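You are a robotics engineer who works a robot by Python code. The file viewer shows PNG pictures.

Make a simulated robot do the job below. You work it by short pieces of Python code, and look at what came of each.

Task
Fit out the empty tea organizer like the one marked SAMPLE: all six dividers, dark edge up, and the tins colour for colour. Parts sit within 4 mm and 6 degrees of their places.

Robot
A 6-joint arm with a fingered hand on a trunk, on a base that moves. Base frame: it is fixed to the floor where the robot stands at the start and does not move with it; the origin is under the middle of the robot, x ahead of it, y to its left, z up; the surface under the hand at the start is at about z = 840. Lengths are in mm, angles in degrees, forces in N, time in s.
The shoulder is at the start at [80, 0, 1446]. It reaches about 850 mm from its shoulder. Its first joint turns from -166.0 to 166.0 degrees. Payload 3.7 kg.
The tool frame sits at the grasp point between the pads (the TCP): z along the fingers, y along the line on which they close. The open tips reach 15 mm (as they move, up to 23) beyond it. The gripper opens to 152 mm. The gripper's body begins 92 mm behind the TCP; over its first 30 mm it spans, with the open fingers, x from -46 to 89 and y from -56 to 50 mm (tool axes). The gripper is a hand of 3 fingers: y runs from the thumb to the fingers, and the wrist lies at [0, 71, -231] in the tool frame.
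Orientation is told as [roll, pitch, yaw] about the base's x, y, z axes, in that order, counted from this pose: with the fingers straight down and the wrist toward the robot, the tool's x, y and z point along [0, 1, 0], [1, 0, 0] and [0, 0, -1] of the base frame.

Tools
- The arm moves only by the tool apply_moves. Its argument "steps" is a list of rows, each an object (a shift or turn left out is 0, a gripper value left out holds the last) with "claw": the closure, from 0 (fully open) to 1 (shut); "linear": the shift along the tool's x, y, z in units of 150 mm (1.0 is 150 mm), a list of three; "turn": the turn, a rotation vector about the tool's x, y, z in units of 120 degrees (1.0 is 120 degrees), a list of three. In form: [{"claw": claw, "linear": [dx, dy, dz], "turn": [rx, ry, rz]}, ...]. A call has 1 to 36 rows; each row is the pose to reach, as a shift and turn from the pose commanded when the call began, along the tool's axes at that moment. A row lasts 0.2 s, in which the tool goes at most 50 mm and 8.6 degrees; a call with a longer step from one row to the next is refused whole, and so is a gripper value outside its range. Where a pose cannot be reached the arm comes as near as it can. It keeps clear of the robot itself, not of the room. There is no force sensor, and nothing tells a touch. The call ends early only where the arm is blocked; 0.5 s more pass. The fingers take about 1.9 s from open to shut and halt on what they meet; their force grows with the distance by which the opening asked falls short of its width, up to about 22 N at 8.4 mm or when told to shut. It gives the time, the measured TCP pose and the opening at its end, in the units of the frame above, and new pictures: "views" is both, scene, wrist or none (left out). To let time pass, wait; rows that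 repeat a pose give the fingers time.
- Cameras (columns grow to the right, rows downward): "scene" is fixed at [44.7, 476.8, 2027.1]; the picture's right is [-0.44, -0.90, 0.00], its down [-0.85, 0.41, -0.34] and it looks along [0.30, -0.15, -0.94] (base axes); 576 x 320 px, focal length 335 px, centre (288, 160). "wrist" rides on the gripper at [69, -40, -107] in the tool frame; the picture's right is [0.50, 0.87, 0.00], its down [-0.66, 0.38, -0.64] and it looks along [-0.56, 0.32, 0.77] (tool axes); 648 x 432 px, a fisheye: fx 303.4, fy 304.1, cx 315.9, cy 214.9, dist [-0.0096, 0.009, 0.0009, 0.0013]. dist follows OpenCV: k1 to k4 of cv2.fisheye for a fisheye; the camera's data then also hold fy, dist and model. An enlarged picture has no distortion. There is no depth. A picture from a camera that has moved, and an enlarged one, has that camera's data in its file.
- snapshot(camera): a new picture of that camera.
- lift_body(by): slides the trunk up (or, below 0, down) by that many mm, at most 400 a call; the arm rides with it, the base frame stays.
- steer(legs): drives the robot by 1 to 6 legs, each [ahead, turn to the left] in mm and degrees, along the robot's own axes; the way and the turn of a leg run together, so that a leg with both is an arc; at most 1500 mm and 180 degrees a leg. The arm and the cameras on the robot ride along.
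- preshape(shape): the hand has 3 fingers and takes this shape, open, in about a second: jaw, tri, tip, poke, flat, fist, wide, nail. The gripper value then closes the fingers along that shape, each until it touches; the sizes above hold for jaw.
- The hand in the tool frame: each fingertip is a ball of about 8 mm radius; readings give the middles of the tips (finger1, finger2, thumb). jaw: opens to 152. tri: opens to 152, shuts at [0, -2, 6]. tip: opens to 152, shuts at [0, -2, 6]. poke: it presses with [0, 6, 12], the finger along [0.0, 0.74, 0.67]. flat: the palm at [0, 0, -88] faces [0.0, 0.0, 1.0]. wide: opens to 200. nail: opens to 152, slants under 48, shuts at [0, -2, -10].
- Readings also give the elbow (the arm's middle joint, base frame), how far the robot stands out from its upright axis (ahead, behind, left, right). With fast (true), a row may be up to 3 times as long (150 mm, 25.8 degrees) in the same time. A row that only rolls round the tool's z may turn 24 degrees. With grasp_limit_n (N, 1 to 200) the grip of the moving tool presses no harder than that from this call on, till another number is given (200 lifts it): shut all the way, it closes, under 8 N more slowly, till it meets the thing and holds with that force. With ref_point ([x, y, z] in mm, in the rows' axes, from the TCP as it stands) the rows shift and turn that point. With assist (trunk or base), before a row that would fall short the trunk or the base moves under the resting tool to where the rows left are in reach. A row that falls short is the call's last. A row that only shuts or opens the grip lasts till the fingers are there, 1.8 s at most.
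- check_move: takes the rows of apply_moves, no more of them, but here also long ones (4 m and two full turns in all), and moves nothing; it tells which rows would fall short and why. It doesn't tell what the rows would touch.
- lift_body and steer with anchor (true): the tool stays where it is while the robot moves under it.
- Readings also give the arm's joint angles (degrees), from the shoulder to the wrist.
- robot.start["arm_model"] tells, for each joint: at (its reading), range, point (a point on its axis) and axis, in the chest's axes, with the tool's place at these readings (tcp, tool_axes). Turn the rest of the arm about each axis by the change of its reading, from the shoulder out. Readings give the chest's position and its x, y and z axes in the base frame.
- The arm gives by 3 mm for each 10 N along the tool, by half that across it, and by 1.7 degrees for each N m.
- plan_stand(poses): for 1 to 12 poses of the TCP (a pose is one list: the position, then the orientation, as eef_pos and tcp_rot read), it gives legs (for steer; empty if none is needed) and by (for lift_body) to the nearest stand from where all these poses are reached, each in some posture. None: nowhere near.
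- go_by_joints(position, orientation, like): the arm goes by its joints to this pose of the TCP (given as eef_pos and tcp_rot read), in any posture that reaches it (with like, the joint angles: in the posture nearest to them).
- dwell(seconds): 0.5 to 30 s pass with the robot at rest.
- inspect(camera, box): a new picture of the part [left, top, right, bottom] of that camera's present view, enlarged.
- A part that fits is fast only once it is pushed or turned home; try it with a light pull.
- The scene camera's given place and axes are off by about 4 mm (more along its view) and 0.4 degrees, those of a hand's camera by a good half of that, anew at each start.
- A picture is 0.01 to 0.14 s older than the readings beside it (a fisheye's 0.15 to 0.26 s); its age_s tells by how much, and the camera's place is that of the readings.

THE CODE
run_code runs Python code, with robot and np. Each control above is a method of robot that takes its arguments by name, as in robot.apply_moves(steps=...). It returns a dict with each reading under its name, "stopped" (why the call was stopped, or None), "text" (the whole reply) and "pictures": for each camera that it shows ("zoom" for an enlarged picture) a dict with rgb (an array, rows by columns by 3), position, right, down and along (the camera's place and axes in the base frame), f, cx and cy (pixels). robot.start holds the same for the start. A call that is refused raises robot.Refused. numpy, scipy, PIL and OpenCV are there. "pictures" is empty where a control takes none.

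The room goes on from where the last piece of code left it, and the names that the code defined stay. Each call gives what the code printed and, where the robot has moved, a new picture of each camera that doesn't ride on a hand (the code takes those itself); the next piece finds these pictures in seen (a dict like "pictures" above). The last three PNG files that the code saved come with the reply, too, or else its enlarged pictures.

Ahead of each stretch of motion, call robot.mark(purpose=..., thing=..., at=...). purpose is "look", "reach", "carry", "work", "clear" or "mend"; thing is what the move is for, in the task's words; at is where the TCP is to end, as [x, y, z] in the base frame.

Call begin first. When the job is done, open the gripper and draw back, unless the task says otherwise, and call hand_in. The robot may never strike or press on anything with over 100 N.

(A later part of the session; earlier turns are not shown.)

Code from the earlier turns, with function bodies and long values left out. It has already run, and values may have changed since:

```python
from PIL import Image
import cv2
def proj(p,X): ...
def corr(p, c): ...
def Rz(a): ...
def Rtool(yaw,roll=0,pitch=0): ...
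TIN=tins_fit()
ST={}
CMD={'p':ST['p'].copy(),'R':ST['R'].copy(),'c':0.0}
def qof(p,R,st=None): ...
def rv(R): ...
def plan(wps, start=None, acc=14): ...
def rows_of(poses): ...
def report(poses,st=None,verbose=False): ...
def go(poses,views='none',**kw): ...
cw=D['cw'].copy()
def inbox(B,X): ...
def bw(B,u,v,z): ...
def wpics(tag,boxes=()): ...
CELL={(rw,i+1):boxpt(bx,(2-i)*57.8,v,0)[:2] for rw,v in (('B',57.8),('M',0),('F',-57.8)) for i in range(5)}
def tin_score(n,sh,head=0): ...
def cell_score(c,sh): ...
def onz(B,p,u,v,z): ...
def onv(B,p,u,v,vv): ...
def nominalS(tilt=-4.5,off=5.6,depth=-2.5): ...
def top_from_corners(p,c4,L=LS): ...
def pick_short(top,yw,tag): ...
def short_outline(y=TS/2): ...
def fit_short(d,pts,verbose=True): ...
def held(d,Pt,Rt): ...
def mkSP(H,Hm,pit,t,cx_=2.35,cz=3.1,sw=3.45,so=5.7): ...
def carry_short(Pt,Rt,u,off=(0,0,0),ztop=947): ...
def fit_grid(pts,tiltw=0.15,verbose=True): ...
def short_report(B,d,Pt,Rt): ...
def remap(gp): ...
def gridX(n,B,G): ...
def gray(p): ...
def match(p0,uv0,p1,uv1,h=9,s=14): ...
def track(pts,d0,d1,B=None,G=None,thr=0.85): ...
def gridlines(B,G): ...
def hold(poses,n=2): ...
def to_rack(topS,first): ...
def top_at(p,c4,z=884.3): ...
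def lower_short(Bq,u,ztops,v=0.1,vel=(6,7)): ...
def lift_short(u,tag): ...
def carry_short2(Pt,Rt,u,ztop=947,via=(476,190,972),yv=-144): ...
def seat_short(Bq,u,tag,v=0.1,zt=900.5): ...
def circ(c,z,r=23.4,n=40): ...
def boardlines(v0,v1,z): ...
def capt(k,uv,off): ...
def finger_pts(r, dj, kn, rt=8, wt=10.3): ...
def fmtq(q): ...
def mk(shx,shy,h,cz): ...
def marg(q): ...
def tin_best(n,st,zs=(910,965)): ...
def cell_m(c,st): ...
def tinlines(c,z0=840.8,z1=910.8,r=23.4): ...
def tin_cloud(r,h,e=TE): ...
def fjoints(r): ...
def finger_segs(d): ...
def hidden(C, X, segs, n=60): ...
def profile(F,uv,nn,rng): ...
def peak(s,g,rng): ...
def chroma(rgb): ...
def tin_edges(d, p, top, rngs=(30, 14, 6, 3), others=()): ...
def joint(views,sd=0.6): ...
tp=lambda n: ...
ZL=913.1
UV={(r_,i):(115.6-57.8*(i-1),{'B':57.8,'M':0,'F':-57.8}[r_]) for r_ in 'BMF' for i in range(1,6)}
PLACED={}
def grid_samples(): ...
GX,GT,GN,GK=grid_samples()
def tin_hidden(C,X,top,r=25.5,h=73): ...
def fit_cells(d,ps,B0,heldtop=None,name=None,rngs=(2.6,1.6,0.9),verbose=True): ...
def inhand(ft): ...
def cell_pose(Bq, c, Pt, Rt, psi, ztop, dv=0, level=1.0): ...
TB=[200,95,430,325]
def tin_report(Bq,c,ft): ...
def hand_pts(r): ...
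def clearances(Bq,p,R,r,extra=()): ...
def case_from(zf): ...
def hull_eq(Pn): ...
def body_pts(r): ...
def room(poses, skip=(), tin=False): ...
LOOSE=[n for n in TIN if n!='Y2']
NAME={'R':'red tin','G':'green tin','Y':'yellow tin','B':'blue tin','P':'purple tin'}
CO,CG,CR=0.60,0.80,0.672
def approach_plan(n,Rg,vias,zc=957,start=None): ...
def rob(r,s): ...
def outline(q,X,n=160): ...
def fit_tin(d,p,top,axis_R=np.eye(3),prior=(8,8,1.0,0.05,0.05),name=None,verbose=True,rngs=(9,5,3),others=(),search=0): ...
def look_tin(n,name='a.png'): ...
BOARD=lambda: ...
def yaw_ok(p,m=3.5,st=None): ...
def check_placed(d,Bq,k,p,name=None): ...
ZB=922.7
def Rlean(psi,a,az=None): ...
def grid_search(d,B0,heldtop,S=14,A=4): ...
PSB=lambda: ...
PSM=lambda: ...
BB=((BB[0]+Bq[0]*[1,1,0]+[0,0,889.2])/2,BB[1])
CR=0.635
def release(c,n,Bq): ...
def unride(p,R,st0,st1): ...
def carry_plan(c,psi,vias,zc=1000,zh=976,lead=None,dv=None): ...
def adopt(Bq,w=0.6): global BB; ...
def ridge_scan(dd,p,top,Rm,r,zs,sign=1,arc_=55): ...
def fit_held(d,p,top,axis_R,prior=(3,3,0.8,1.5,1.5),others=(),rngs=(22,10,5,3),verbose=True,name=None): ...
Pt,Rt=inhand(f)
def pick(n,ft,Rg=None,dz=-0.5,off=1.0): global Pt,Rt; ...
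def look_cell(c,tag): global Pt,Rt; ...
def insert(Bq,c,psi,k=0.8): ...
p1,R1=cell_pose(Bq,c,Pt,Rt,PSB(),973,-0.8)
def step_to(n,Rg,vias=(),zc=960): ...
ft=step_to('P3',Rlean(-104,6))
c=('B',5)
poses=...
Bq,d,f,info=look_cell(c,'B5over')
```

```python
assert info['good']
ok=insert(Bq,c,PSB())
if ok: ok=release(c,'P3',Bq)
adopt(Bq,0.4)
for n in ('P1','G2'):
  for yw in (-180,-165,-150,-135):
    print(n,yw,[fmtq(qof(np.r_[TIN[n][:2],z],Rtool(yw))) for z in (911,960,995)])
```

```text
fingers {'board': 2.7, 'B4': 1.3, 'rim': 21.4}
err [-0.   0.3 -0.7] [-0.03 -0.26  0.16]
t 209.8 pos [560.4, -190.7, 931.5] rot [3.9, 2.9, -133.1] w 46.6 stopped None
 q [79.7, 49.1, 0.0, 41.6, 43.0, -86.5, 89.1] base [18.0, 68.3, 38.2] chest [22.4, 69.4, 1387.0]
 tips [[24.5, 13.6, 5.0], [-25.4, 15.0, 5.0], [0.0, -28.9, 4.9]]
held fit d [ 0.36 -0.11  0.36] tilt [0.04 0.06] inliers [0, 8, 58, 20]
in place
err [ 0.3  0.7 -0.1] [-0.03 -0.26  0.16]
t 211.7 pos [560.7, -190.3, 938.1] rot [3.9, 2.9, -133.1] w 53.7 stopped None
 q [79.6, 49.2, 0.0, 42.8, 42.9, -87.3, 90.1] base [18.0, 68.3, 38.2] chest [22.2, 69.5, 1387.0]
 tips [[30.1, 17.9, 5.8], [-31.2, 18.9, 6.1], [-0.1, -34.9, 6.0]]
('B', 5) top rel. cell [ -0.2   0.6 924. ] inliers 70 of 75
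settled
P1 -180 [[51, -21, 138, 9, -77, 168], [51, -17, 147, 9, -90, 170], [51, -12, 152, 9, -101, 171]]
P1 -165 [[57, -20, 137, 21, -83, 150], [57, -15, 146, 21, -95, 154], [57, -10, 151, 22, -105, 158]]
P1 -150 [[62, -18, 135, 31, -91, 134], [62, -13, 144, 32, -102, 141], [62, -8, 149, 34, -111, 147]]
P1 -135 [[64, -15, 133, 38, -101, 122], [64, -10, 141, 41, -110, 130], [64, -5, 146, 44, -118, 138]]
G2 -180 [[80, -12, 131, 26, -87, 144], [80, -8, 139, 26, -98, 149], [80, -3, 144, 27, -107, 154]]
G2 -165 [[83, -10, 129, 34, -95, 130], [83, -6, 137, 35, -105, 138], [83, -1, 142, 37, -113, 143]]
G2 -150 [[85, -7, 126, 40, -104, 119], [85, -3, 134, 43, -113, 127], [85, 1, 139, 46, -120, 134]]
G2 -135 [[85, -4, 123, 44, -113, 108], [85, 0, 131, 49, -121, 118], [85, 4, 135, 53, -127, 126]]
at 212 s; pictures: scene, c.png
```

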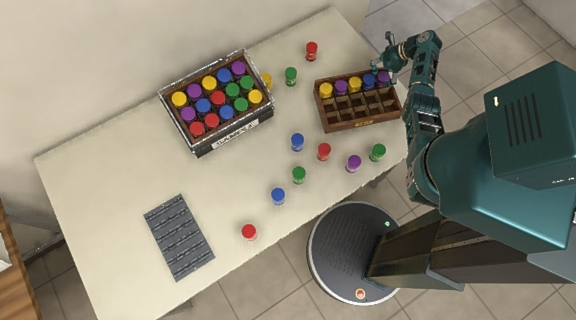

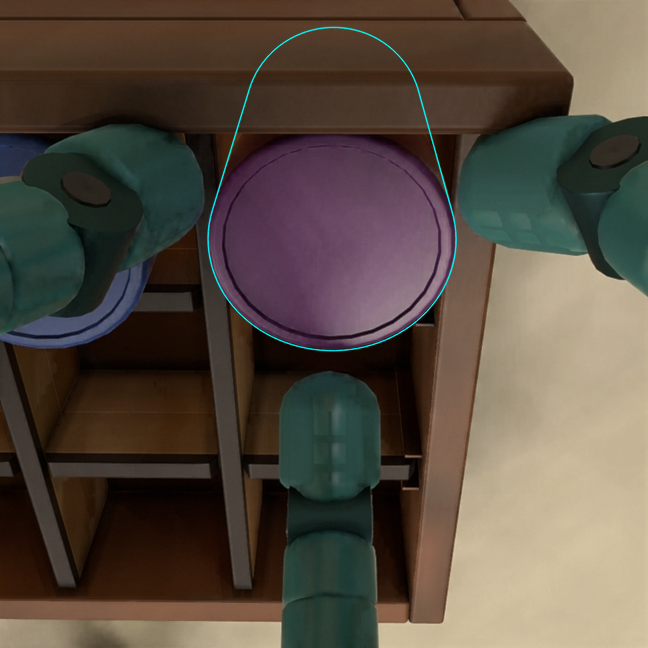

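```python
ft=step_to('P1',Rtool(-148),zc=955)
```

```text
rows 14 joint margins [ 85.  51.   6. 121.   8.  34.] max step 14.0
clear {'P1': 20.2, 'B4cell': 21.9, 'B5cell': 21.3}
err [0.7 1.2 2.7] [-0.17 -0.11 -0.1 ]
t 214.6 pos [310.6, 83.5, 945.8] rot [0.2, 0.0, -148.1] w 60.0 stopped None
 q [61.8, -14.3, 0.0, 141.0, 32.4, -99.5, 137.7] base [18.0, 68.3, 38.2] chest [22.3, 69.5, 1387.0]
 tips [[32.5, 18.8, 6.2], [-32.4, 18.6, 6.3], [-0.5, -38.2, 6.4]]
tin fit d [ 0.36 -4.1  -0.14] tilt [-0.  0.] inliers 58 of 75
[310.21  78.19 912.96]
at 215 s; pictures: scene, a.png
```

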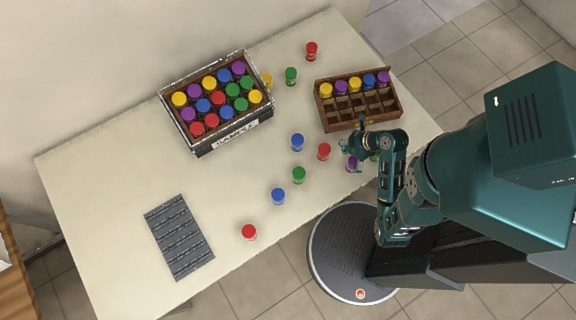

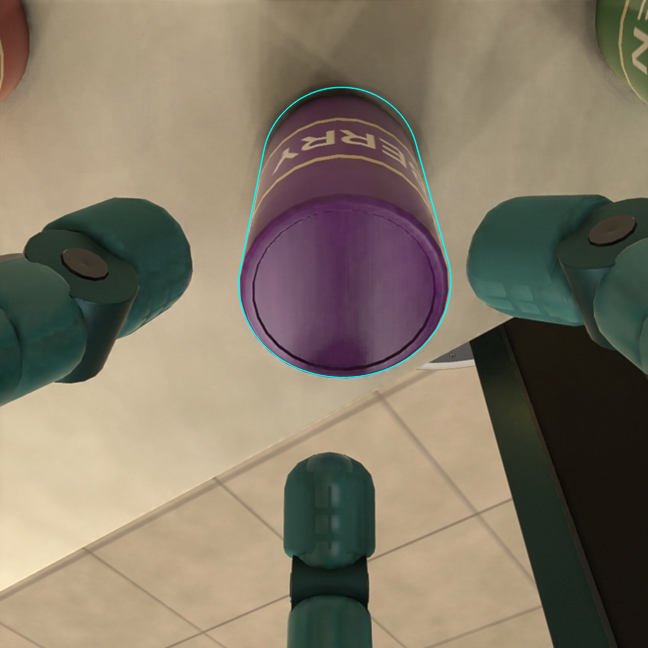

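```python
def look_tin(n,name='a.png'):
    d=wpics(n+'pre',([195,65,435,305],))
    f0=fit_tin(d,d['z'][0],np.r_[TIN[n][:2],ZL],prior=(10,10,0.3,0.05,0.05),search=12,verbose=False)
    f=fit_held(d,d['z'][0],f0['top'],np.eye(3),prior=(5,5,1.5,0.05,0.05),rngs=(8,5,3),name=name); print('offset from estimate',(f['top'][:2]-TIN[n][:2]).round(1)); assert f['inl']>80
    return f
ft=look_tin('P1')
pick('P1',ft,dz=-0.5,off=1)
c=('M',1); p0=CMD['p'].copy()
poses=carry_plan(c,PSM(),[dict(p=[392,66,987],r=35)],zc=987,lead=[dict(p=p0+[8,-1,36],v=40,r=16)])
robot.mark(purpose='carry',thing='purple tin',at=[*CELL[c],922])
r=go(poses)
Bq,d,f,info=look_cell(c,'M1over'); print(info)
```

```text
held fit d [-2.45  1.42 -3.43] tilt [0.   0.01] inliers [35, 30, 60, 67]
offset from estimate [-2.1 -2.7]
err [-1.3 -0.3 -1.1] [-0.12 -0.19 -0.1 ]
t 217.0 pos [305.6, 79.8, 911.5] rot [0.2, 0.1, -148.1] w 43.8 stopped None
 q [63.4, -17.6, 0.0, 135.6, 32.7, -92.8, 131.9] base [18.0, 68.3, 38.2] chest [22.2, 69.6, 1387.0]
 tips [[25.2, 13.7, 4.3], [-24.2, 14.5, 5.8], [-0.1, -27.7, 4.3]]
held fit d [-0.29 -0.38 -0.49] tilt [-0.09 -0.44] inliers [31, 30, 40, 53]
in hand [ 1.  -0.1 -0. ]
rows 12 joint margins [101.  49.   7. 131.   9.  26.] max step 9.8
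clear {'B1cell': 11.2, 'box': 8.0}
err [1.9 0.9 0.2] [-0.22 -0.05 -0.16]
t 219.7 pos [561.6, 49.1, 975.4] rot [-0.1, -0.4, -148.6] w 44.0 stopped None
 q [52.6, 27.4, 0.0, 93.9, 27.3, -91.2, 142.2] base [18.0, 68.3, 38.2] chest [22.3, 69.6, 1387.0]
 tips [[25.2, 13.7, 4.3], [-24.2, 14.5, 5.8], [-0.1, -27.7, 4.3]]
held fit d [-0.13 -0.02 -0.09] tilt [-0.04 -0.19] inliers [31, 30, 42, 52]
search score 0.4 shift [ 3.1 -1.3  0. ] yaw -1.5
grid d [ 1.84 -0.89  0.14] rot [-0.02 -0.01  1.65] offs [-0.4  0.4  0.1  0.1  0.  -0.2] inliers [4, 20, 29, 18, 36, 23] of 190
tin rel. cell: top [  0.9  -5.1 975.8] bottom [  0.9  -4.8 902.8]
box shift [ 4.9 -2.1  0.1] 0.15
{'long': 24, 'short': 106, 'off': array([ 0.92, -4.83]), 'good': np.False_}
at 220 s; pictures: scene, a.png, b.png
```

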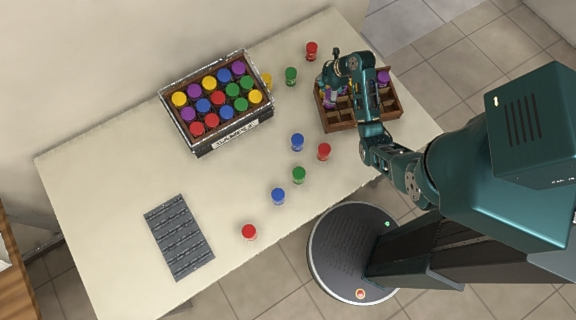

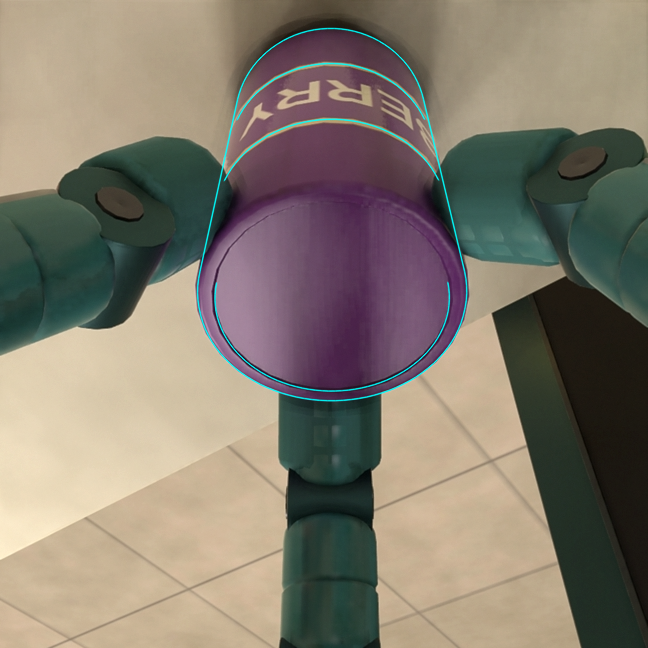

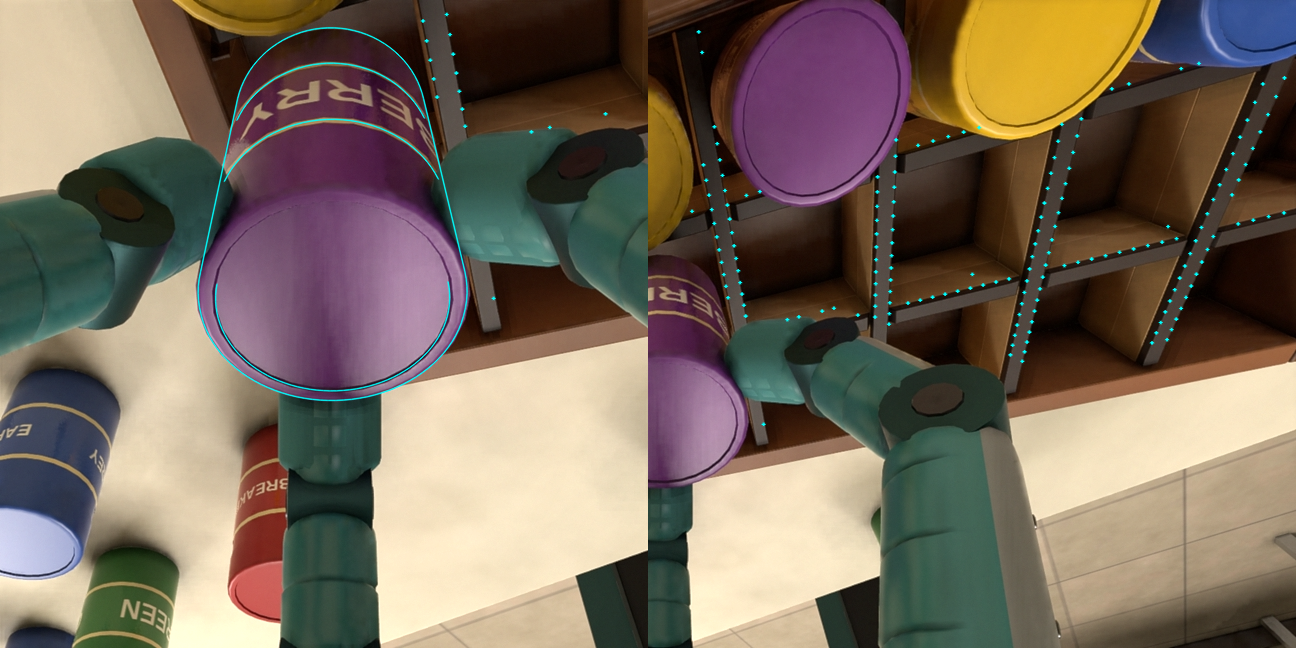

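```python
def greyF(rgb,s):
    x=np.log(cv2.GaussianBlur(rgb.astype(np.float32),(0,0),s)+12); return np.ascontiguousarray(x[...,2]-0.6*x[...,0])
src=SRC_fit_cells.replace("F=np.log(cv2.GaussianBlur(p['rgb'][...,2].astype(np.float32),(0,0),0.7)+12)","F=greyF(p['rgb'],0.7)").replace("st>0.16","st>0.11"); assert 'greyF' in src; SRC_fit_cells=src; exec(src,globals())
def grid_search(d,B0,heldtop,S=7,A=1.0):
    segs=finger_segs(d); X=B0[0]+GX@B0[1].T; C=corr(d['z'][0],cw)['position']; vis0=~hidden(C,X,segs)&~tin_hidden(C,X,heldtop,r=28)
    for k in PLACED: vis0&=~tin_hidden(C,X,bw(B0,*UV[k],ZB),r=29)
    V=[]
    for p in d['z']:
        q=corr(p,cw); u=proj(q,X); vis=vis0&(u.min(1)>10)&(u.max(1)<638)&(GX[:,0]<45)
        if vis.sum(): V.append((q,greyF(p['rgb'],1.0),vis))
    g=lambda F,uv: cv2.remap(F,uv[None,:,0].astype(np.float32),uv[None,:,1].astype(np.float32),cv2.INTER_LINEAR,borderMode=cv2.BORDER_REPLICATE)[0]
    best=[]; piv=np.r_[heldtop[:2],B0[0][2]]
    for a in np.arange(-A,A+.1,0.5):
        Rm=Rz(a)@B0[1]; o=piv+Rz(a)@(B0[0]-piv); Xi=(GX-1.3*GN)@Rm.T; Xo=(GX+1.1*GN)@Rm.T
        for dx in np.arange(-S,S+.1,1.):
            for dy in np.arange(-S,S+.1,1.):
                c_=o+[dx,dy,0]; best.append((np.concatenate([np.clip(g(F,proj(q,c_+Xi[v]))-g(F,proj(q,c_+Xo[v])),-0.4,0.4) for q,F,v in V]).mean(),c_,Rm))
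    b=max(best,key=lambda t:t[0]); print('search score',round(float(b[0]),2),'shift',(b[1]-B0[0]).round(1),'yaw',rv(b[2]@B0[1].T)[2].round(2)); return b[1],b[2]
def look_cell(c,tag):
    global Pt,Rt
    d=wpics(tag,(TB,[310,40,570,300],[60,40,320,300]))
    oth=BOARD()+[(bw(BB,*UV[k],870),bw(BB,*UV[k],907),28.) for k in PLACED]
    f=fit_held(d,d['z'][0],CMD['p']+CMD['R']@Pt,CMD['R']@Rt,prior=(1,1,0.5,0.8,0.8),others=oth,rngs=(10,6,3))
    Pt,Rt=inhand(f)
    Bs=grid_search(d,BB,f['top'])
    Bq,Go,info=fit_cells(d,d['z'],Bs,f['top'],name='b.png',rngs=(2.0,1.4,0.9)); t,b=tin_report(Bq,c,f); print('box shift',(Bq[0]-BB[0]).round(1),rv(Bq[1]@BB[1].T)[2].round(2))
    im=np.array(Image.open('b.png')); cv2.polylines(im,[np.round(l*16).astype(np.int32) for l in f['lines']],False,(0,255,255),1,cv2.LINE_AA,4); Image.fromarray(im[:,:1296]).save('b.png')
    info['off']=b[:2]; info['good']=info['long']>15 and info['short']>25 and f['inl']>70 and np.abs(b[:2]).max()<3.6; return Bq,d,f,info
Bq,d,f,info=look_cell(c,'M1over'); print(info)
```

```text
held fit d [-0.03  0.01 -0.02] tilt [-0.01 -0.04] inliers [30, 30, 42, 51]
search score 0.36 shift [-2. -1.  0.] yaw 0.0
grid d [-0.35  0.64  0.24] rot [-0.05 -0.01  0.33] offs [-0.1  0.1 -0.   0.1  0.1 -0.1] inliers [12, 43, 39, 15, 37, 28] of 214
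tin rel. cell: top [  0.8   2.7 975.7] bottom [  0.8   3.  902.7]
box shift [-2.3 -0.4  0.2] 0.33
{'long': 55, 'short': 119, 'off': array([0.83, 3.01]), 'good': np.True_}
at 220 s; pictures: b.png
```

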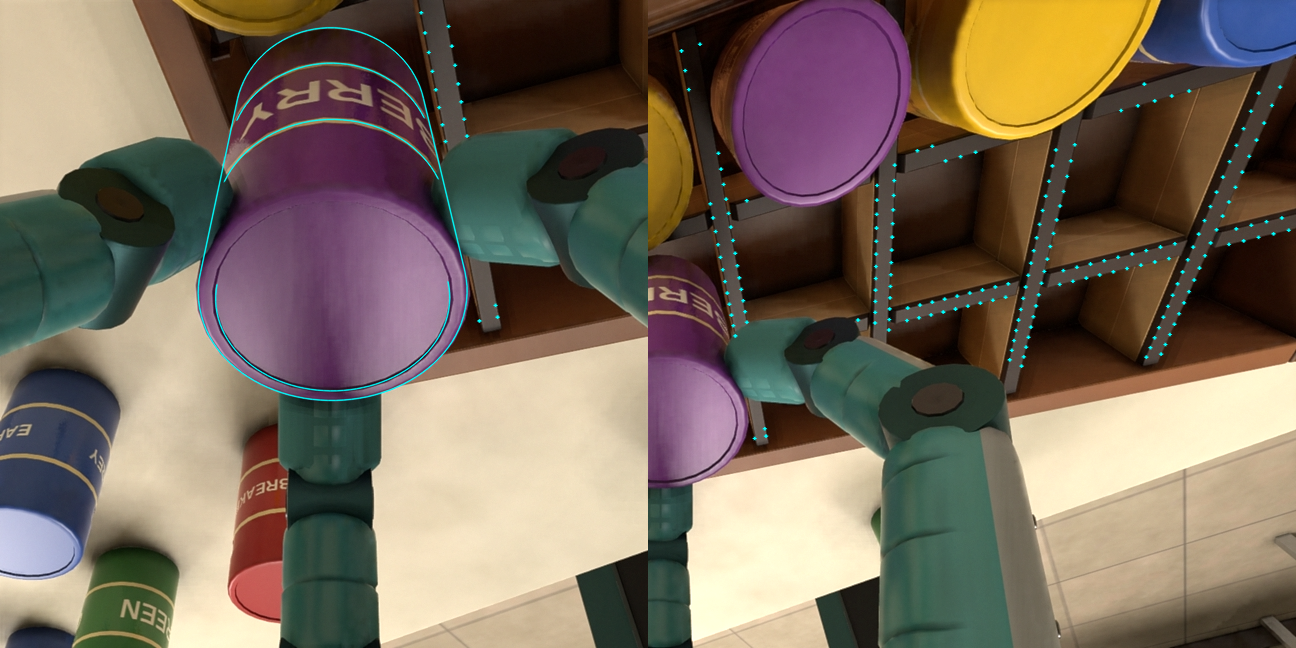

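```python
ZB=923.2
ok=insert(Bq,c,PSM(),k=0.85)
if ok: ok=release(c,'P1',Bq)
adopt(Bq,0.3)
```

```text
fingers {'board': 39.9, 'B1': 8.4, 'B2': 15.0, 'rim': 14.8}
err [-1.4 -0.5 -1. ] [ 0.    0.24 -0.06]
t 221.4 pos [555.9, 47.5, 922.5] rot [-0.6, -0.7, -148.5] w 44.0 stopped None
 q [52.9, 24.3, 0.0, 87.3, 27.8, -83.2, 137.7] base [18.0, 68.3, 38.2] chest [22.4, 69.6, 1387.0]
 tips [[25.2, 13.7, 4.3], [-24.2, 14.5, 5.8], [-0.1, -27.7, 4.3]]
held fit d [0.03 0.   0.05] tilt [-0.04 -0.11] inliers [0, 28, 44, 15]
in place
err [ 0.  -0.2  0.3] [-0.03  0.1  -0.06]
t 223.3 pos [557.3, 47.8, 925.8] rot [-0.5, -0.6, -148.5] w 56.1 stopped None
 q [52.9, 24.6, 0.0, 87.5, 27.7, -83.6, 138.0] base [18.0, 68.3, 38.2] chest [22.3, 69.6, 1387.0]
 tips [[30.5, 17.7, 6.3], [-30.7, 17.5, 6.4], [-0.2, -35.4, 5.8]]
('M', 1) top rel. cell [ -0.7  -0.  924.3] inliers 94 of 98
settled
at 223 s; pictures: scene, c.png
```

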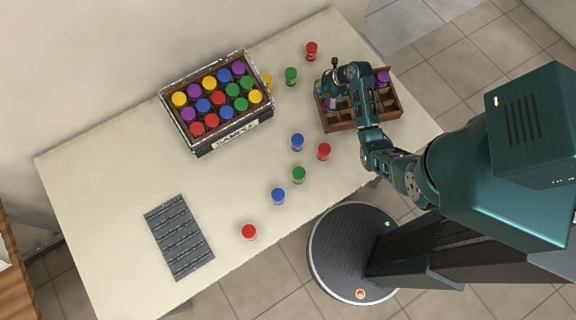

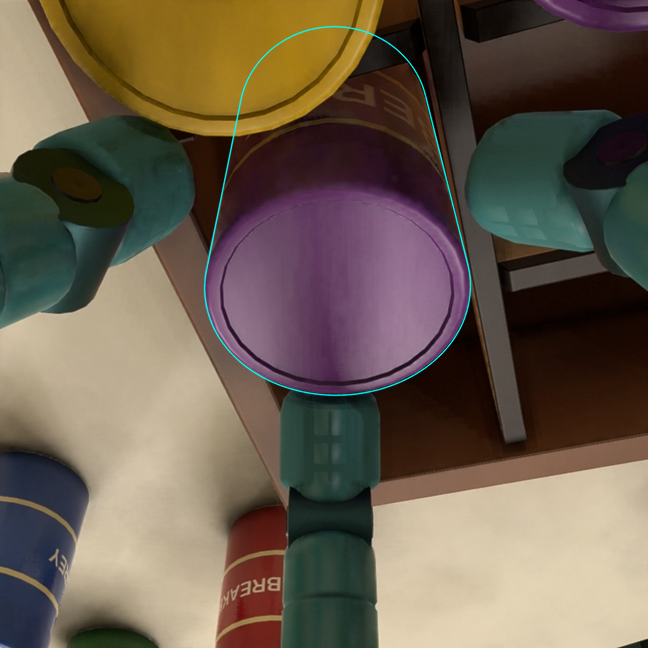

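```python
ft=step_to('B2',Rtool(-112))
pick('B2',ft,dz=-0.5,off=1)
c=('M',2); p0=CMD['p'].copy()
poses=carry_plan(c,PSM(),[dict(p=[420,150,999],yaw=-132,r=70),dict(p=[482,12,996],yaw=-146,r=45)],zc=991,lead=[dict(p=p0+[3,-6,87],v=40,r=18)],dv=-0.8)
robot.mark(purpose='carry',thing='blue tin',at=[*CELL[c],922])
r=go(poses)
Bq,d,f,info=look_cell(c,'M2over'); print(info)
```

```text
rows 15 joint margins [111.  69.  21. 136.  18.  12.] max step 8.2
clear {'B2': 20.2, 'M1cell': 18.9}
err [-0.8  0.7 -0.2] [-0.34 -0.3  -0.1 ]
t 226.4 pos [317.8, 379.9, 942.9] rot [0.4, -0.2, -112.1] w 59.6 stopped None
 q [-5.6, 2.9, 0.0, 123.3, 15.1, -88.9, 160.5] base [18.0, 68.3, 38.2] chest [22.2, 69.7, 1387.0]
 tips [[32.8, 19.6, 6.4], [-32.8, 19.3, 6.1], [-0.7, -39.3, 5.5]]
held fit d [-0.21 -0.03 -0.62] tilt [0.01 0.01] inliers [33, 31, 57, 77]
offset from estimate [-0.   1.6]
[318.58 380.83 912.18]
err [ 0.  -0.9 -0.4] [-0.3 -0.2 -0.1]
t 228.6 pos [317.6, 379.8, 912.2] rot [0.3, -0.2, -112.1] w 45.7 stopped None
 q [-5.5, 0.7, 0.0, 118.5, 15.3, -82.2, 158.6] base [18.0, 68.3, 38.2] chest [22.2, 69.7, 1387.0]
 tips [[25.4, 15.6, 5.5], [-24.9, 15.2, 5.1], [0.5, -29.4, 5.1]]
held fit d [ 0.74 -0.18  0.12] tilt [0.22 0.5 ] inliers [30, 30, 51, 51]
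in hand [ 1.6 -0.6 -0.6]
rows 18 joint margins [103.  67.  12. 130.   7.  10.] max step 8.9
clear {'R2': 13.0, 'G3': 13.6, 'B2cell': 12.2, 'M1cell': 11.2, 'box': 8.0}
err [ 0.3 -0.8 -1.2] [-0.02 -0.26  0.14]
t 232.7 pos [544.2, -8.6, 973.4] rot [0.7, 0.2, -148.2] w 45.7 stopped None
 q [60.5, 27.0, 0.0, 94.3, 31.2, -93.9, 135.5] base [18.0, 68.3, 38.2] chest [22.4, 69.4, 1387.0]
 tips [[25.2, 13.8, 4.8], [-24.6, 14.1, 5.0], [0.5, -29.4, 5.1]]
held fit d [0.26 0.3  0.06] tilt [-0.28  0.  ] inliers [29, 29, 49, 40]
search score 0.36 shift [-1.  0.  0.] yaw 0.0
grid d [0.49 0.41 0.67] rot [-0.03  0.02 -0.1 ] offs [ 0.  -0.   0.1  0.1  0.1 -0.3] inliers [28, 38, 18, 28, 26, 36] of 192
tin rel. cell: top [  0.   -0.1 975.4] bottom [ -0.3  -0.1 902.4]
box shift [-0.5  0.4  0.7] -0.1
{'long': 66, 'short': 108, 'off': array([-0.29, -0.05]), 'good': np.True_}
at 233 s; pictures: scene, a.png, b.png
```

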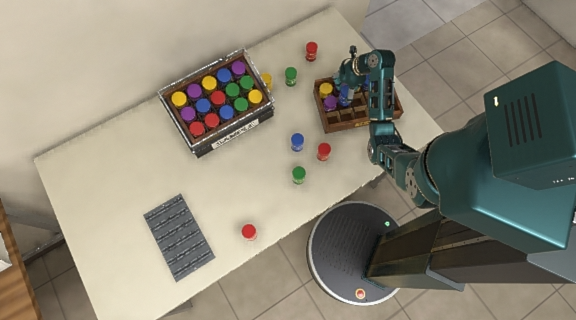

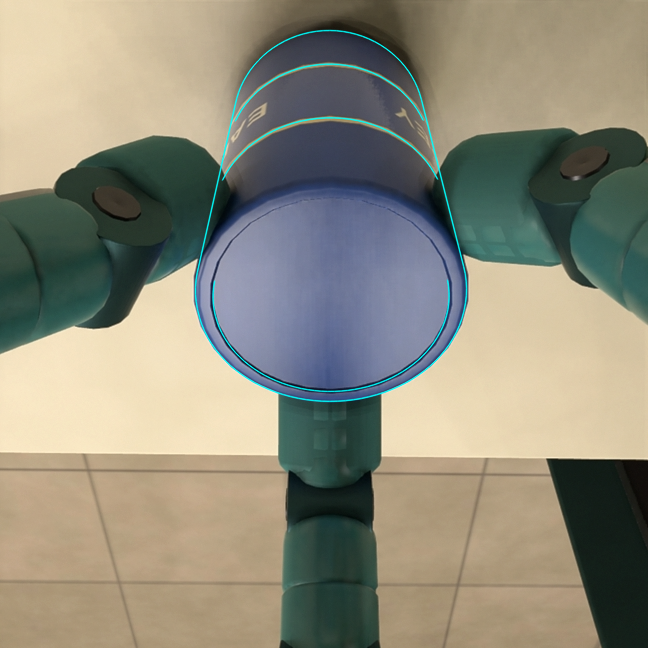

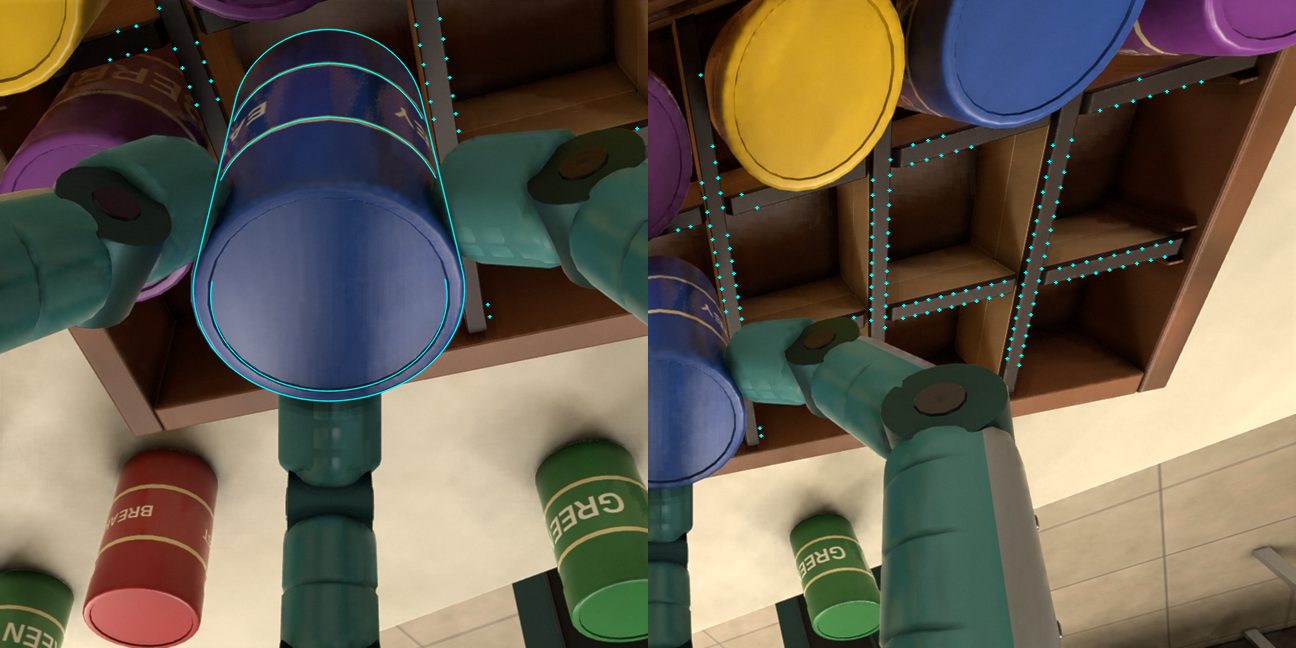

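```python
def insert(Bq,c,psi,k=0.85,up=2.0):
    zt=ZB+up
    z1=min(971,inbox(Bq,CMD['p']+CMD['R']@Pt)[0,2]-2)
    p1,R=cell_pose(Bq,c,Pt,Rt,psi,z1); p2,R=cell_pose(Bq,c,Pt,Rt,psi,zt)
    mid=lambda p,R: p+R@(Pt+Rt@[0,0,-55])
    e=(mid(p1,R)-mid(CMD['p'],CMD['R']))*[1,1,0]*(1-k); p1=p1-e; p2=p2-e
    cl=clearances(Bq,p2,R,35.4); print('fingers',cl); assert min(cl.values())>2
    r=go(plan([dict(p=p1,R=R,v=5,r=2),dict(p=p1-[0,0,9],v=7,r=2),dict(p=p2,R=R,v=14)]))
    d=wpics('in',(TB,)); oth=BOARD()+[(bw(BB,*UV[k_],870),bw(BB,*UV[k_],907),28.) for k_ in PLACED]+[(bw(BB,*UV[c],840),bw(BB,*UV[c],862),36.)]
    f=fit_held(d,d['z'][0],CMD['p']+CMD['R']@Pt,CMD['R']@Rt,prior=(1,1,2,0.5,0.5),rngs=(12,6,3),others=oth,name='c.png')
    ok=np.abs(f['x'][:3]).max()<2.5 and abs(ST['p'][2]-CMD['p'][2])<3.5 and f['inl']>40
    print('in place' if ok else 'CHECK'); return ok
def release(c,n,Bq):
    p,R=CMD['p'].copy(),CMD['R'].copy()
    robot.mark(purpose='clear',thing=NAME[n[0]],at=(p+[0,0,25]).tolist())
    r=go([(p,R,CR),(p+[0,0,2],R,CR)]); PLACED[c]=n
    d=wpics('rel',(TB,)); t=check_placed(d,Bq,c,d['z'][0],'c.png')
    ok=abs(t[2]-ZB)<3.2 and r['gripper_width']>52; print('settled' if ok else 'CHECK'); return ok
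ok=insert(Bq,c,PSM()) and release(c,'B2',Bq)
adopt(Bq,0.3)
if ok: ft=step_to('R3',Rtool(-90))
```

```text
fingers {'board': 42.2, 'B1': 5.0, 'B2': 9.5, 'M1': 6.5, 'rim': 15.3}
err [ 0.2 -1.6  0.6] [-0.22 -0.2   0.14]
t 234.4 pos [544.2, -9.5, 924.9] rot [0.6, 0.2, -148.2] w 45.7 stopped None
 q [60.5, 24.5, 0.0, 87.2, 31.2, -85.7, 130.5] base [18.0, 68.3, 38.2] chest [22.3, 69.5, 1387.0]
 tips [[25.2, 13.8, 4.8], [-24.6, 14.1, 5.0], [0.5, -29.4, 5.1]]
held fit d [0.06 0.   0.07] tilt [-0.1 -0.1] inliers [0, 20, 52, 8]
in place
err [-0.3 -0.8  1.9] [-0.3  -0.26  0.14]
t 236.0 pos [543.7, -8.7, 928.2] rot [0.7, 0.2, -148.2] w 56.3 stopped None
 q [60.5, 24.7, 0.0, 87.6, 31.2, -86.2, 130.8] base [18.0, 68.3, 38.2] chest [22.2, 69.5, 1387.0]
 tips [[30.7, 17.8, 5.7], [-31.1, 17.9, 5.7], [-0.6, -36.1, 6.8]]
('M', 2) top rel. cell [ -0.7   1.6 922.8] inliers 66 of 69
settled
rows 19 joint margins [104.  70.  21. 132.  15.  14.] max step 8.4
clear {'R3': 20.2, 'M1cell': 21.2, 'M2cell': 20.5}
err [ 0.2 -1.2 -1.6] [-0.   0.2 -0. ]
t 240.0 pos [248.1, 517.9, 941.5] rot [-0.2, 0.0, -90.0] w 57.8 stopped None
 q [-25.3, 15.4, 0.0, 105.8, 16.9, -84.7, 157.5] base [18.0, 68.3, 38.2] chest [22.2, 69.7, 1387.0]
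 tips [[32.7, 19.1, 6.5], [-33.0, 19.4, 7.5], [-0.7, -37.7, 7.0]]
held fit d [-0.17  0.01 -0.15] tilt [ 0.   -0.01] inliers [35, 29, 54, 65]
offset from estimate [-1.4  6. ]
[246.46 525.12 913.04]
at 240 s; pictures: scene, c.png, a.png
```

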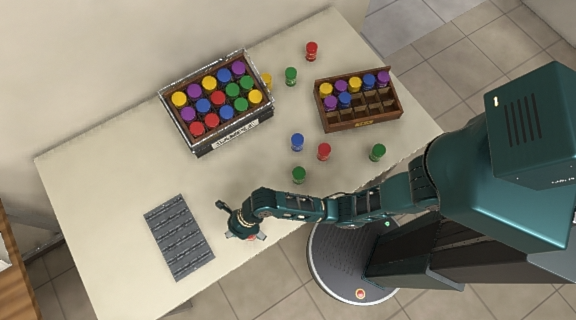

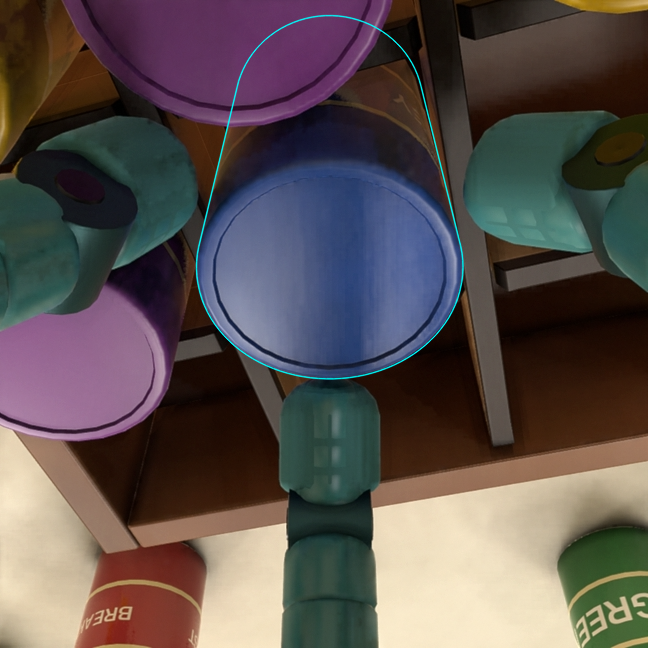

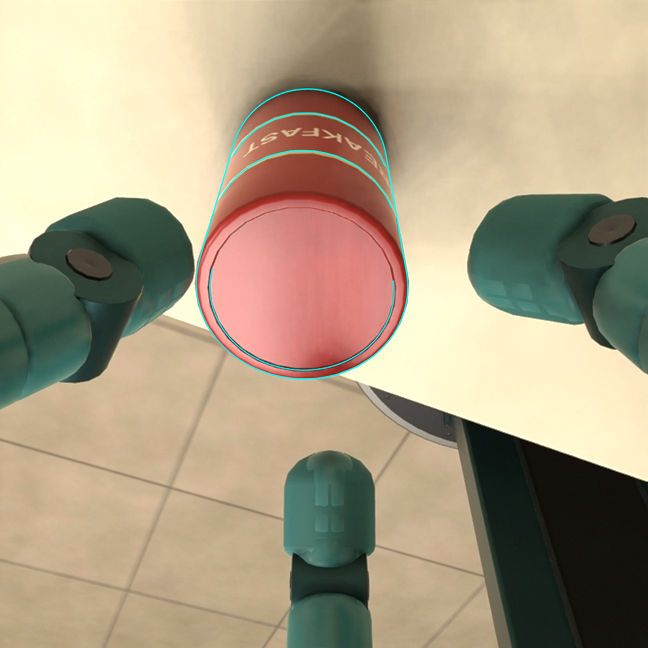

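```python
pick('R3',ft,dz=-0.5,off=1)
c=('M',3); p0=CMD['p'].copy()
poses=carry_plan(c,PSM(),[dict(p=[400,170,999],yaw=-130,r=90),dict(p=[470,-45,996],yaw=-148,r=45)],zc=991,lead=[dict(p=p0+[3,-6,80],v=40,r=25)],dv=-0.8)
robot.mark(purpose='carry',thing='red tin',at=[*CELL[c],923])
r=go(poses)
Bq,d,f,info=look_cell(c,'M3over'); print(info)
```

```text
err [ 0.9  0.5 -0.4] [-0.   0.2 -0. ]
t 242.1 pos [246.5, 525.1, 912.2] rot [-0.2, 0.0, -90.0] w 42.3 stopped None
 q [-26.0, 14.4, 0.0, 100.4, 16.8, -78.4, 156.3] base [18.0, 68.3, 38.2] chest [22.2, 69.9, 1387.0]
 tips [[25.3, 14.3, 5.8], [-25.4, 14.7, 6.0], [0.1, -27.6, 6.7]]
held fit d [ 0.71 -0.58 -1.24] tilt [ 0.03 -0.3 ] inliers [31, 30, 48, 62]
in hand [1.6 0.1 0.7]
rows 22 joint margins [ 95.  70.  11. 127.   5.  11.] max step 9.2
clear {'R2': 11.2, 'G3': 9.8, 'B3cell': 12.3, 'M2cell': 11.3, 'box': 8.0}
err [ 0.  -2.5 -0.3] [ 0.21 -0.14 -0.03]
t 246.9 pos [531.0, -66.0, 975.6] rot [-0.4, 0.2, -148.4] w 41.8 stopped None
 q [68.3, 29.9, 0.0, 89.4, 35.0, -96.3, 129.5] base [18.0, 68.3, 38.2] chest [22.4, 69.4, 1387.0]
 tips [[25.3, 14.3, 5.8], [-25.2, 14.2, 5.7], [0.1, -27.6, 6.7]]
held fit d [ 0.26 -0.01 -0.14] tilt [-0.14 -0.06] inliers [31, 32, 44, 41]
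search score 0.31 shift [-1.  1.  0.] yaw -0.5
grid d [-0.15  0.62  0.35] rot [-0.03  0.01  0.37] offs [ 0.2 -0.2 -0.1  0.1  0.1 -0.2] inliers [18, 20, 15, 12, 36, 23] of 145
tin rel. cell: top [ -1.3   0.9 975.5] bottom [ -1.4   1.1 902.5]
box shift [-1.1  1.6  0.4] -0.13
{'long': 38, 'short': 86, 'off': array([-1.42,  1.06]), 'good': np.True_}
at 247 s; pictures: scene, a.png, b.png
```

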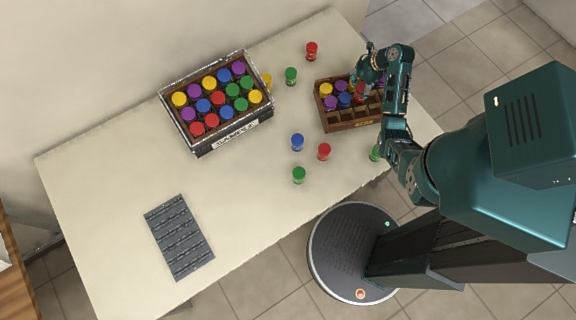

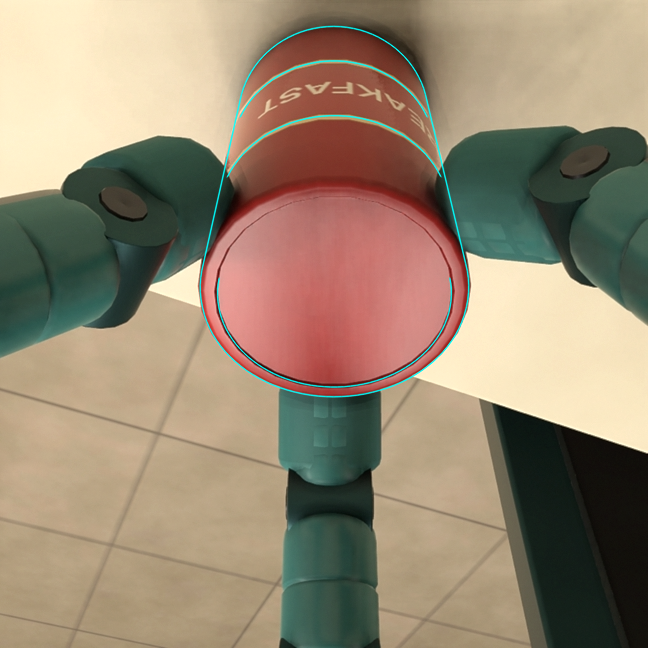

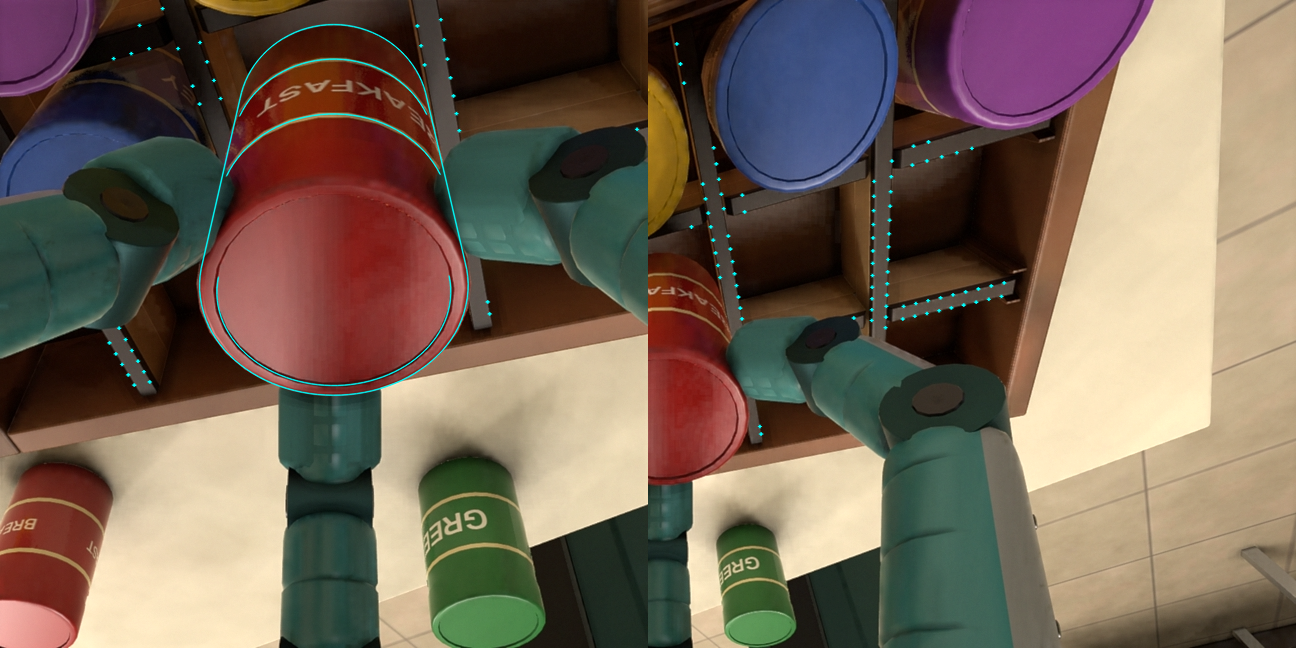

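```python
ok=insert(Bq,c,PSM()) and release(c,'R3',Bq)
adopt(Bq,0.3)
if ok: ft=step_to('G2',Rtool(-158),zc=956)
```

```text
fingers {'board': 41.7, 'B2': 5.5, 'B3': 9.6, 'M2': 6.6, 'rim': 16.8}
err [-0.6  0.1 -1.4] [ 0.07 -0.2  -0.03]
t 248.6 pos [529.9, -62.3, 924.2] rot [-0.4, 0.2, -148.4] w 41.8 stopped None
 q [67.9, 26.9, 0.0, 82.9, 34.7, -88.4, 124.4] base [18.0, 68.3, 38.2] chest [22.4, 69.4, 1387.0]
 tips [[25.3, 14.3, 5.8], [-25.2, 14.2, 5.7], [0.1, -27.6, 6.7]]
held fit d [-0.03  0.02 -0.02] tilt [-0.07 -0.12] inliers [0, 30, 47, 17]
in place
err [-0.2  0.4 -2. ] [ 0.15 -0.15 -0.03]
t 250.1 pos [530.3, -62.0, 925.6] rot [-0.5, 0.2, -148.4] w 55.1 stopped None
 q [67.9, 27.1, 0.0, 83.0, 34.6, -88.7, 124.6] base [18.0, 68.3, 38.2] chest [22.3, 69.5, 1387.0]
 tips [[30.7, 17.7, 6.8], [-30.9, 17.7, 5.7], [0.6, -36.7, 5.8]]
('M', 3) top rel. cell [  0.3   0.8 925.5] inliers 70 of 81
settled
rows 11 joint margins [ 80.  60.  14. 126.   8.  38.] max step 9.8
clear {'G2': 20.2, 'M2cell': 20.0, 'M3cell': 19.0}
err [ 0.8 -0.6  0.5] [-0.09 -0.04  0.1 ]
t 252.4 pos [310.1, -20.2, 943.6] rot [0.1, 0.0, -157.9] w 59.1 stopped None
 q [84.0, -5.9, 0.0, 132.9, 38.1, -105.6, 129.7] base [18.0, 68.3, 38.2] chest [22.3, 69.4, 1387.0]
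 tips [[32.5, 19.2, 6.0], [-33.3, 18.6, 6.5], [0.1, -38.2, 5.5]]
held fit d [-0.57  0.46 -0.95] tilt [0. 0.] inliers [35, 31, 57, 71]
offset from estimate [-2.7 -2.8]
[306.54 -22.42 911.8 ]
at 252 s; pictures: scene, c.png, a.png
```

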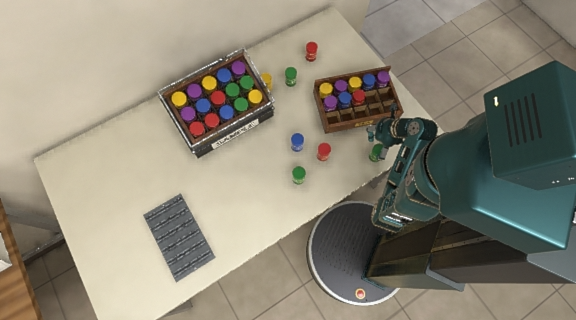

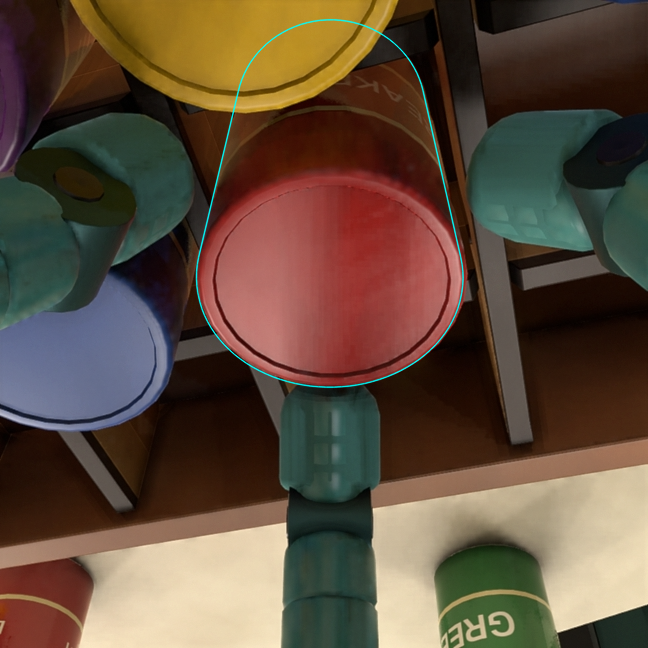

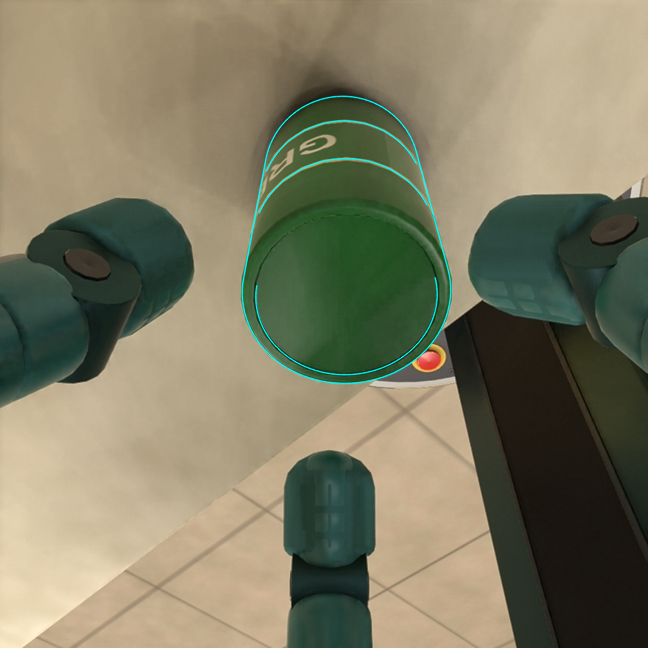

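```python
pick('G2',ft,dz=-1,off=1)
c=('M',4); p0=CMD['p'].copy()
poses=carry_plan(c,PSM(),[dict(p=[378,-62,988],yaw=-157,r=35)],zc=987,lead=[dict(p=p0+[7,-4,42],v=40,r=16)],dv=-1.2)
robot.mark(purpose='carry',thing='green tin',at=[*CELL[c],923])
r=go(poses)
Bq,d,f,info=look_cell(c,'M4over'); print(info)
```

```text
err [-1.6  0.6  0.9] [-0.09 -0.04  0.1 ]
t 254.5 pos [304.2, -21.2, 913.0] rot [0.1, 0.0, -157.9] w 44.4 stopped None
 q [85.4, -8.7, 0.0, 128.3, 37.6, -100.4, 124.1] base [18.0, 68.3, 38.2] chest [22.3, 69.5, 1387.0]
 tips [[25.0, 14.3, 5.8], [-25.0, 14.7, 5.8], [-0.2, -28.8, 5.4]]
held fit d [-0.38 -0.61 -0.83] tilt [-0.24 -0.19] inliers [30, 30, 47, 52]
in hand [ 1.3  0.1 -0.2]
rows 12 joint margins [ 79.  58.  15. 125.   5.  36.] max step 10.6
clear {'B4cell': 12.6, 'M3cell': 10.8, 'box': 8.0}
err [-0.4 -0.3  1.3] [ 0.    0.01 -0.19]
t 257.2 pos [516.6, -119.7, 976.3] rot [-0.3, -0.1, -148.6] w 44.2 stopped None
 q [74.7, 32.9, 0.0, 83.9, 37.0, -97.9, 123.6] base [18.0, 68.3, 38.2] chest [22.4, 69.4, 1387.0]
 tips [[25.0, 14.3, 5.8], [-25.5, 15.1, 5.1], [-0.2, -28.8, 5.4]]
held fit d [-0.23  0.01  0.11] tilt [-0.03  0.03] inliers [29, 29, 49, 54]
search score 0.32 shift [ 0. -1.  0.] yaw 0.0
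grid d [-0.1   0.06  0.28] rot [0.04 0.01 0.02] offs [-0.1  0.1  0.   0.2 -0.1 -0.2] inliers [14, 3, 1, 11, 15, 47] of 110
tin rel. cell: top [  0.9  -1.6 975.9] bottom [  0.9  -1.6 902.9]
box shift [-0.1 -0.9  0.3] 0.02
{'long': 17, 'short': 74, 'off': array([ 0.85, -1.61]), 'good': np.True_}
at 257 s; pictures: scene, a.png, b.png
```

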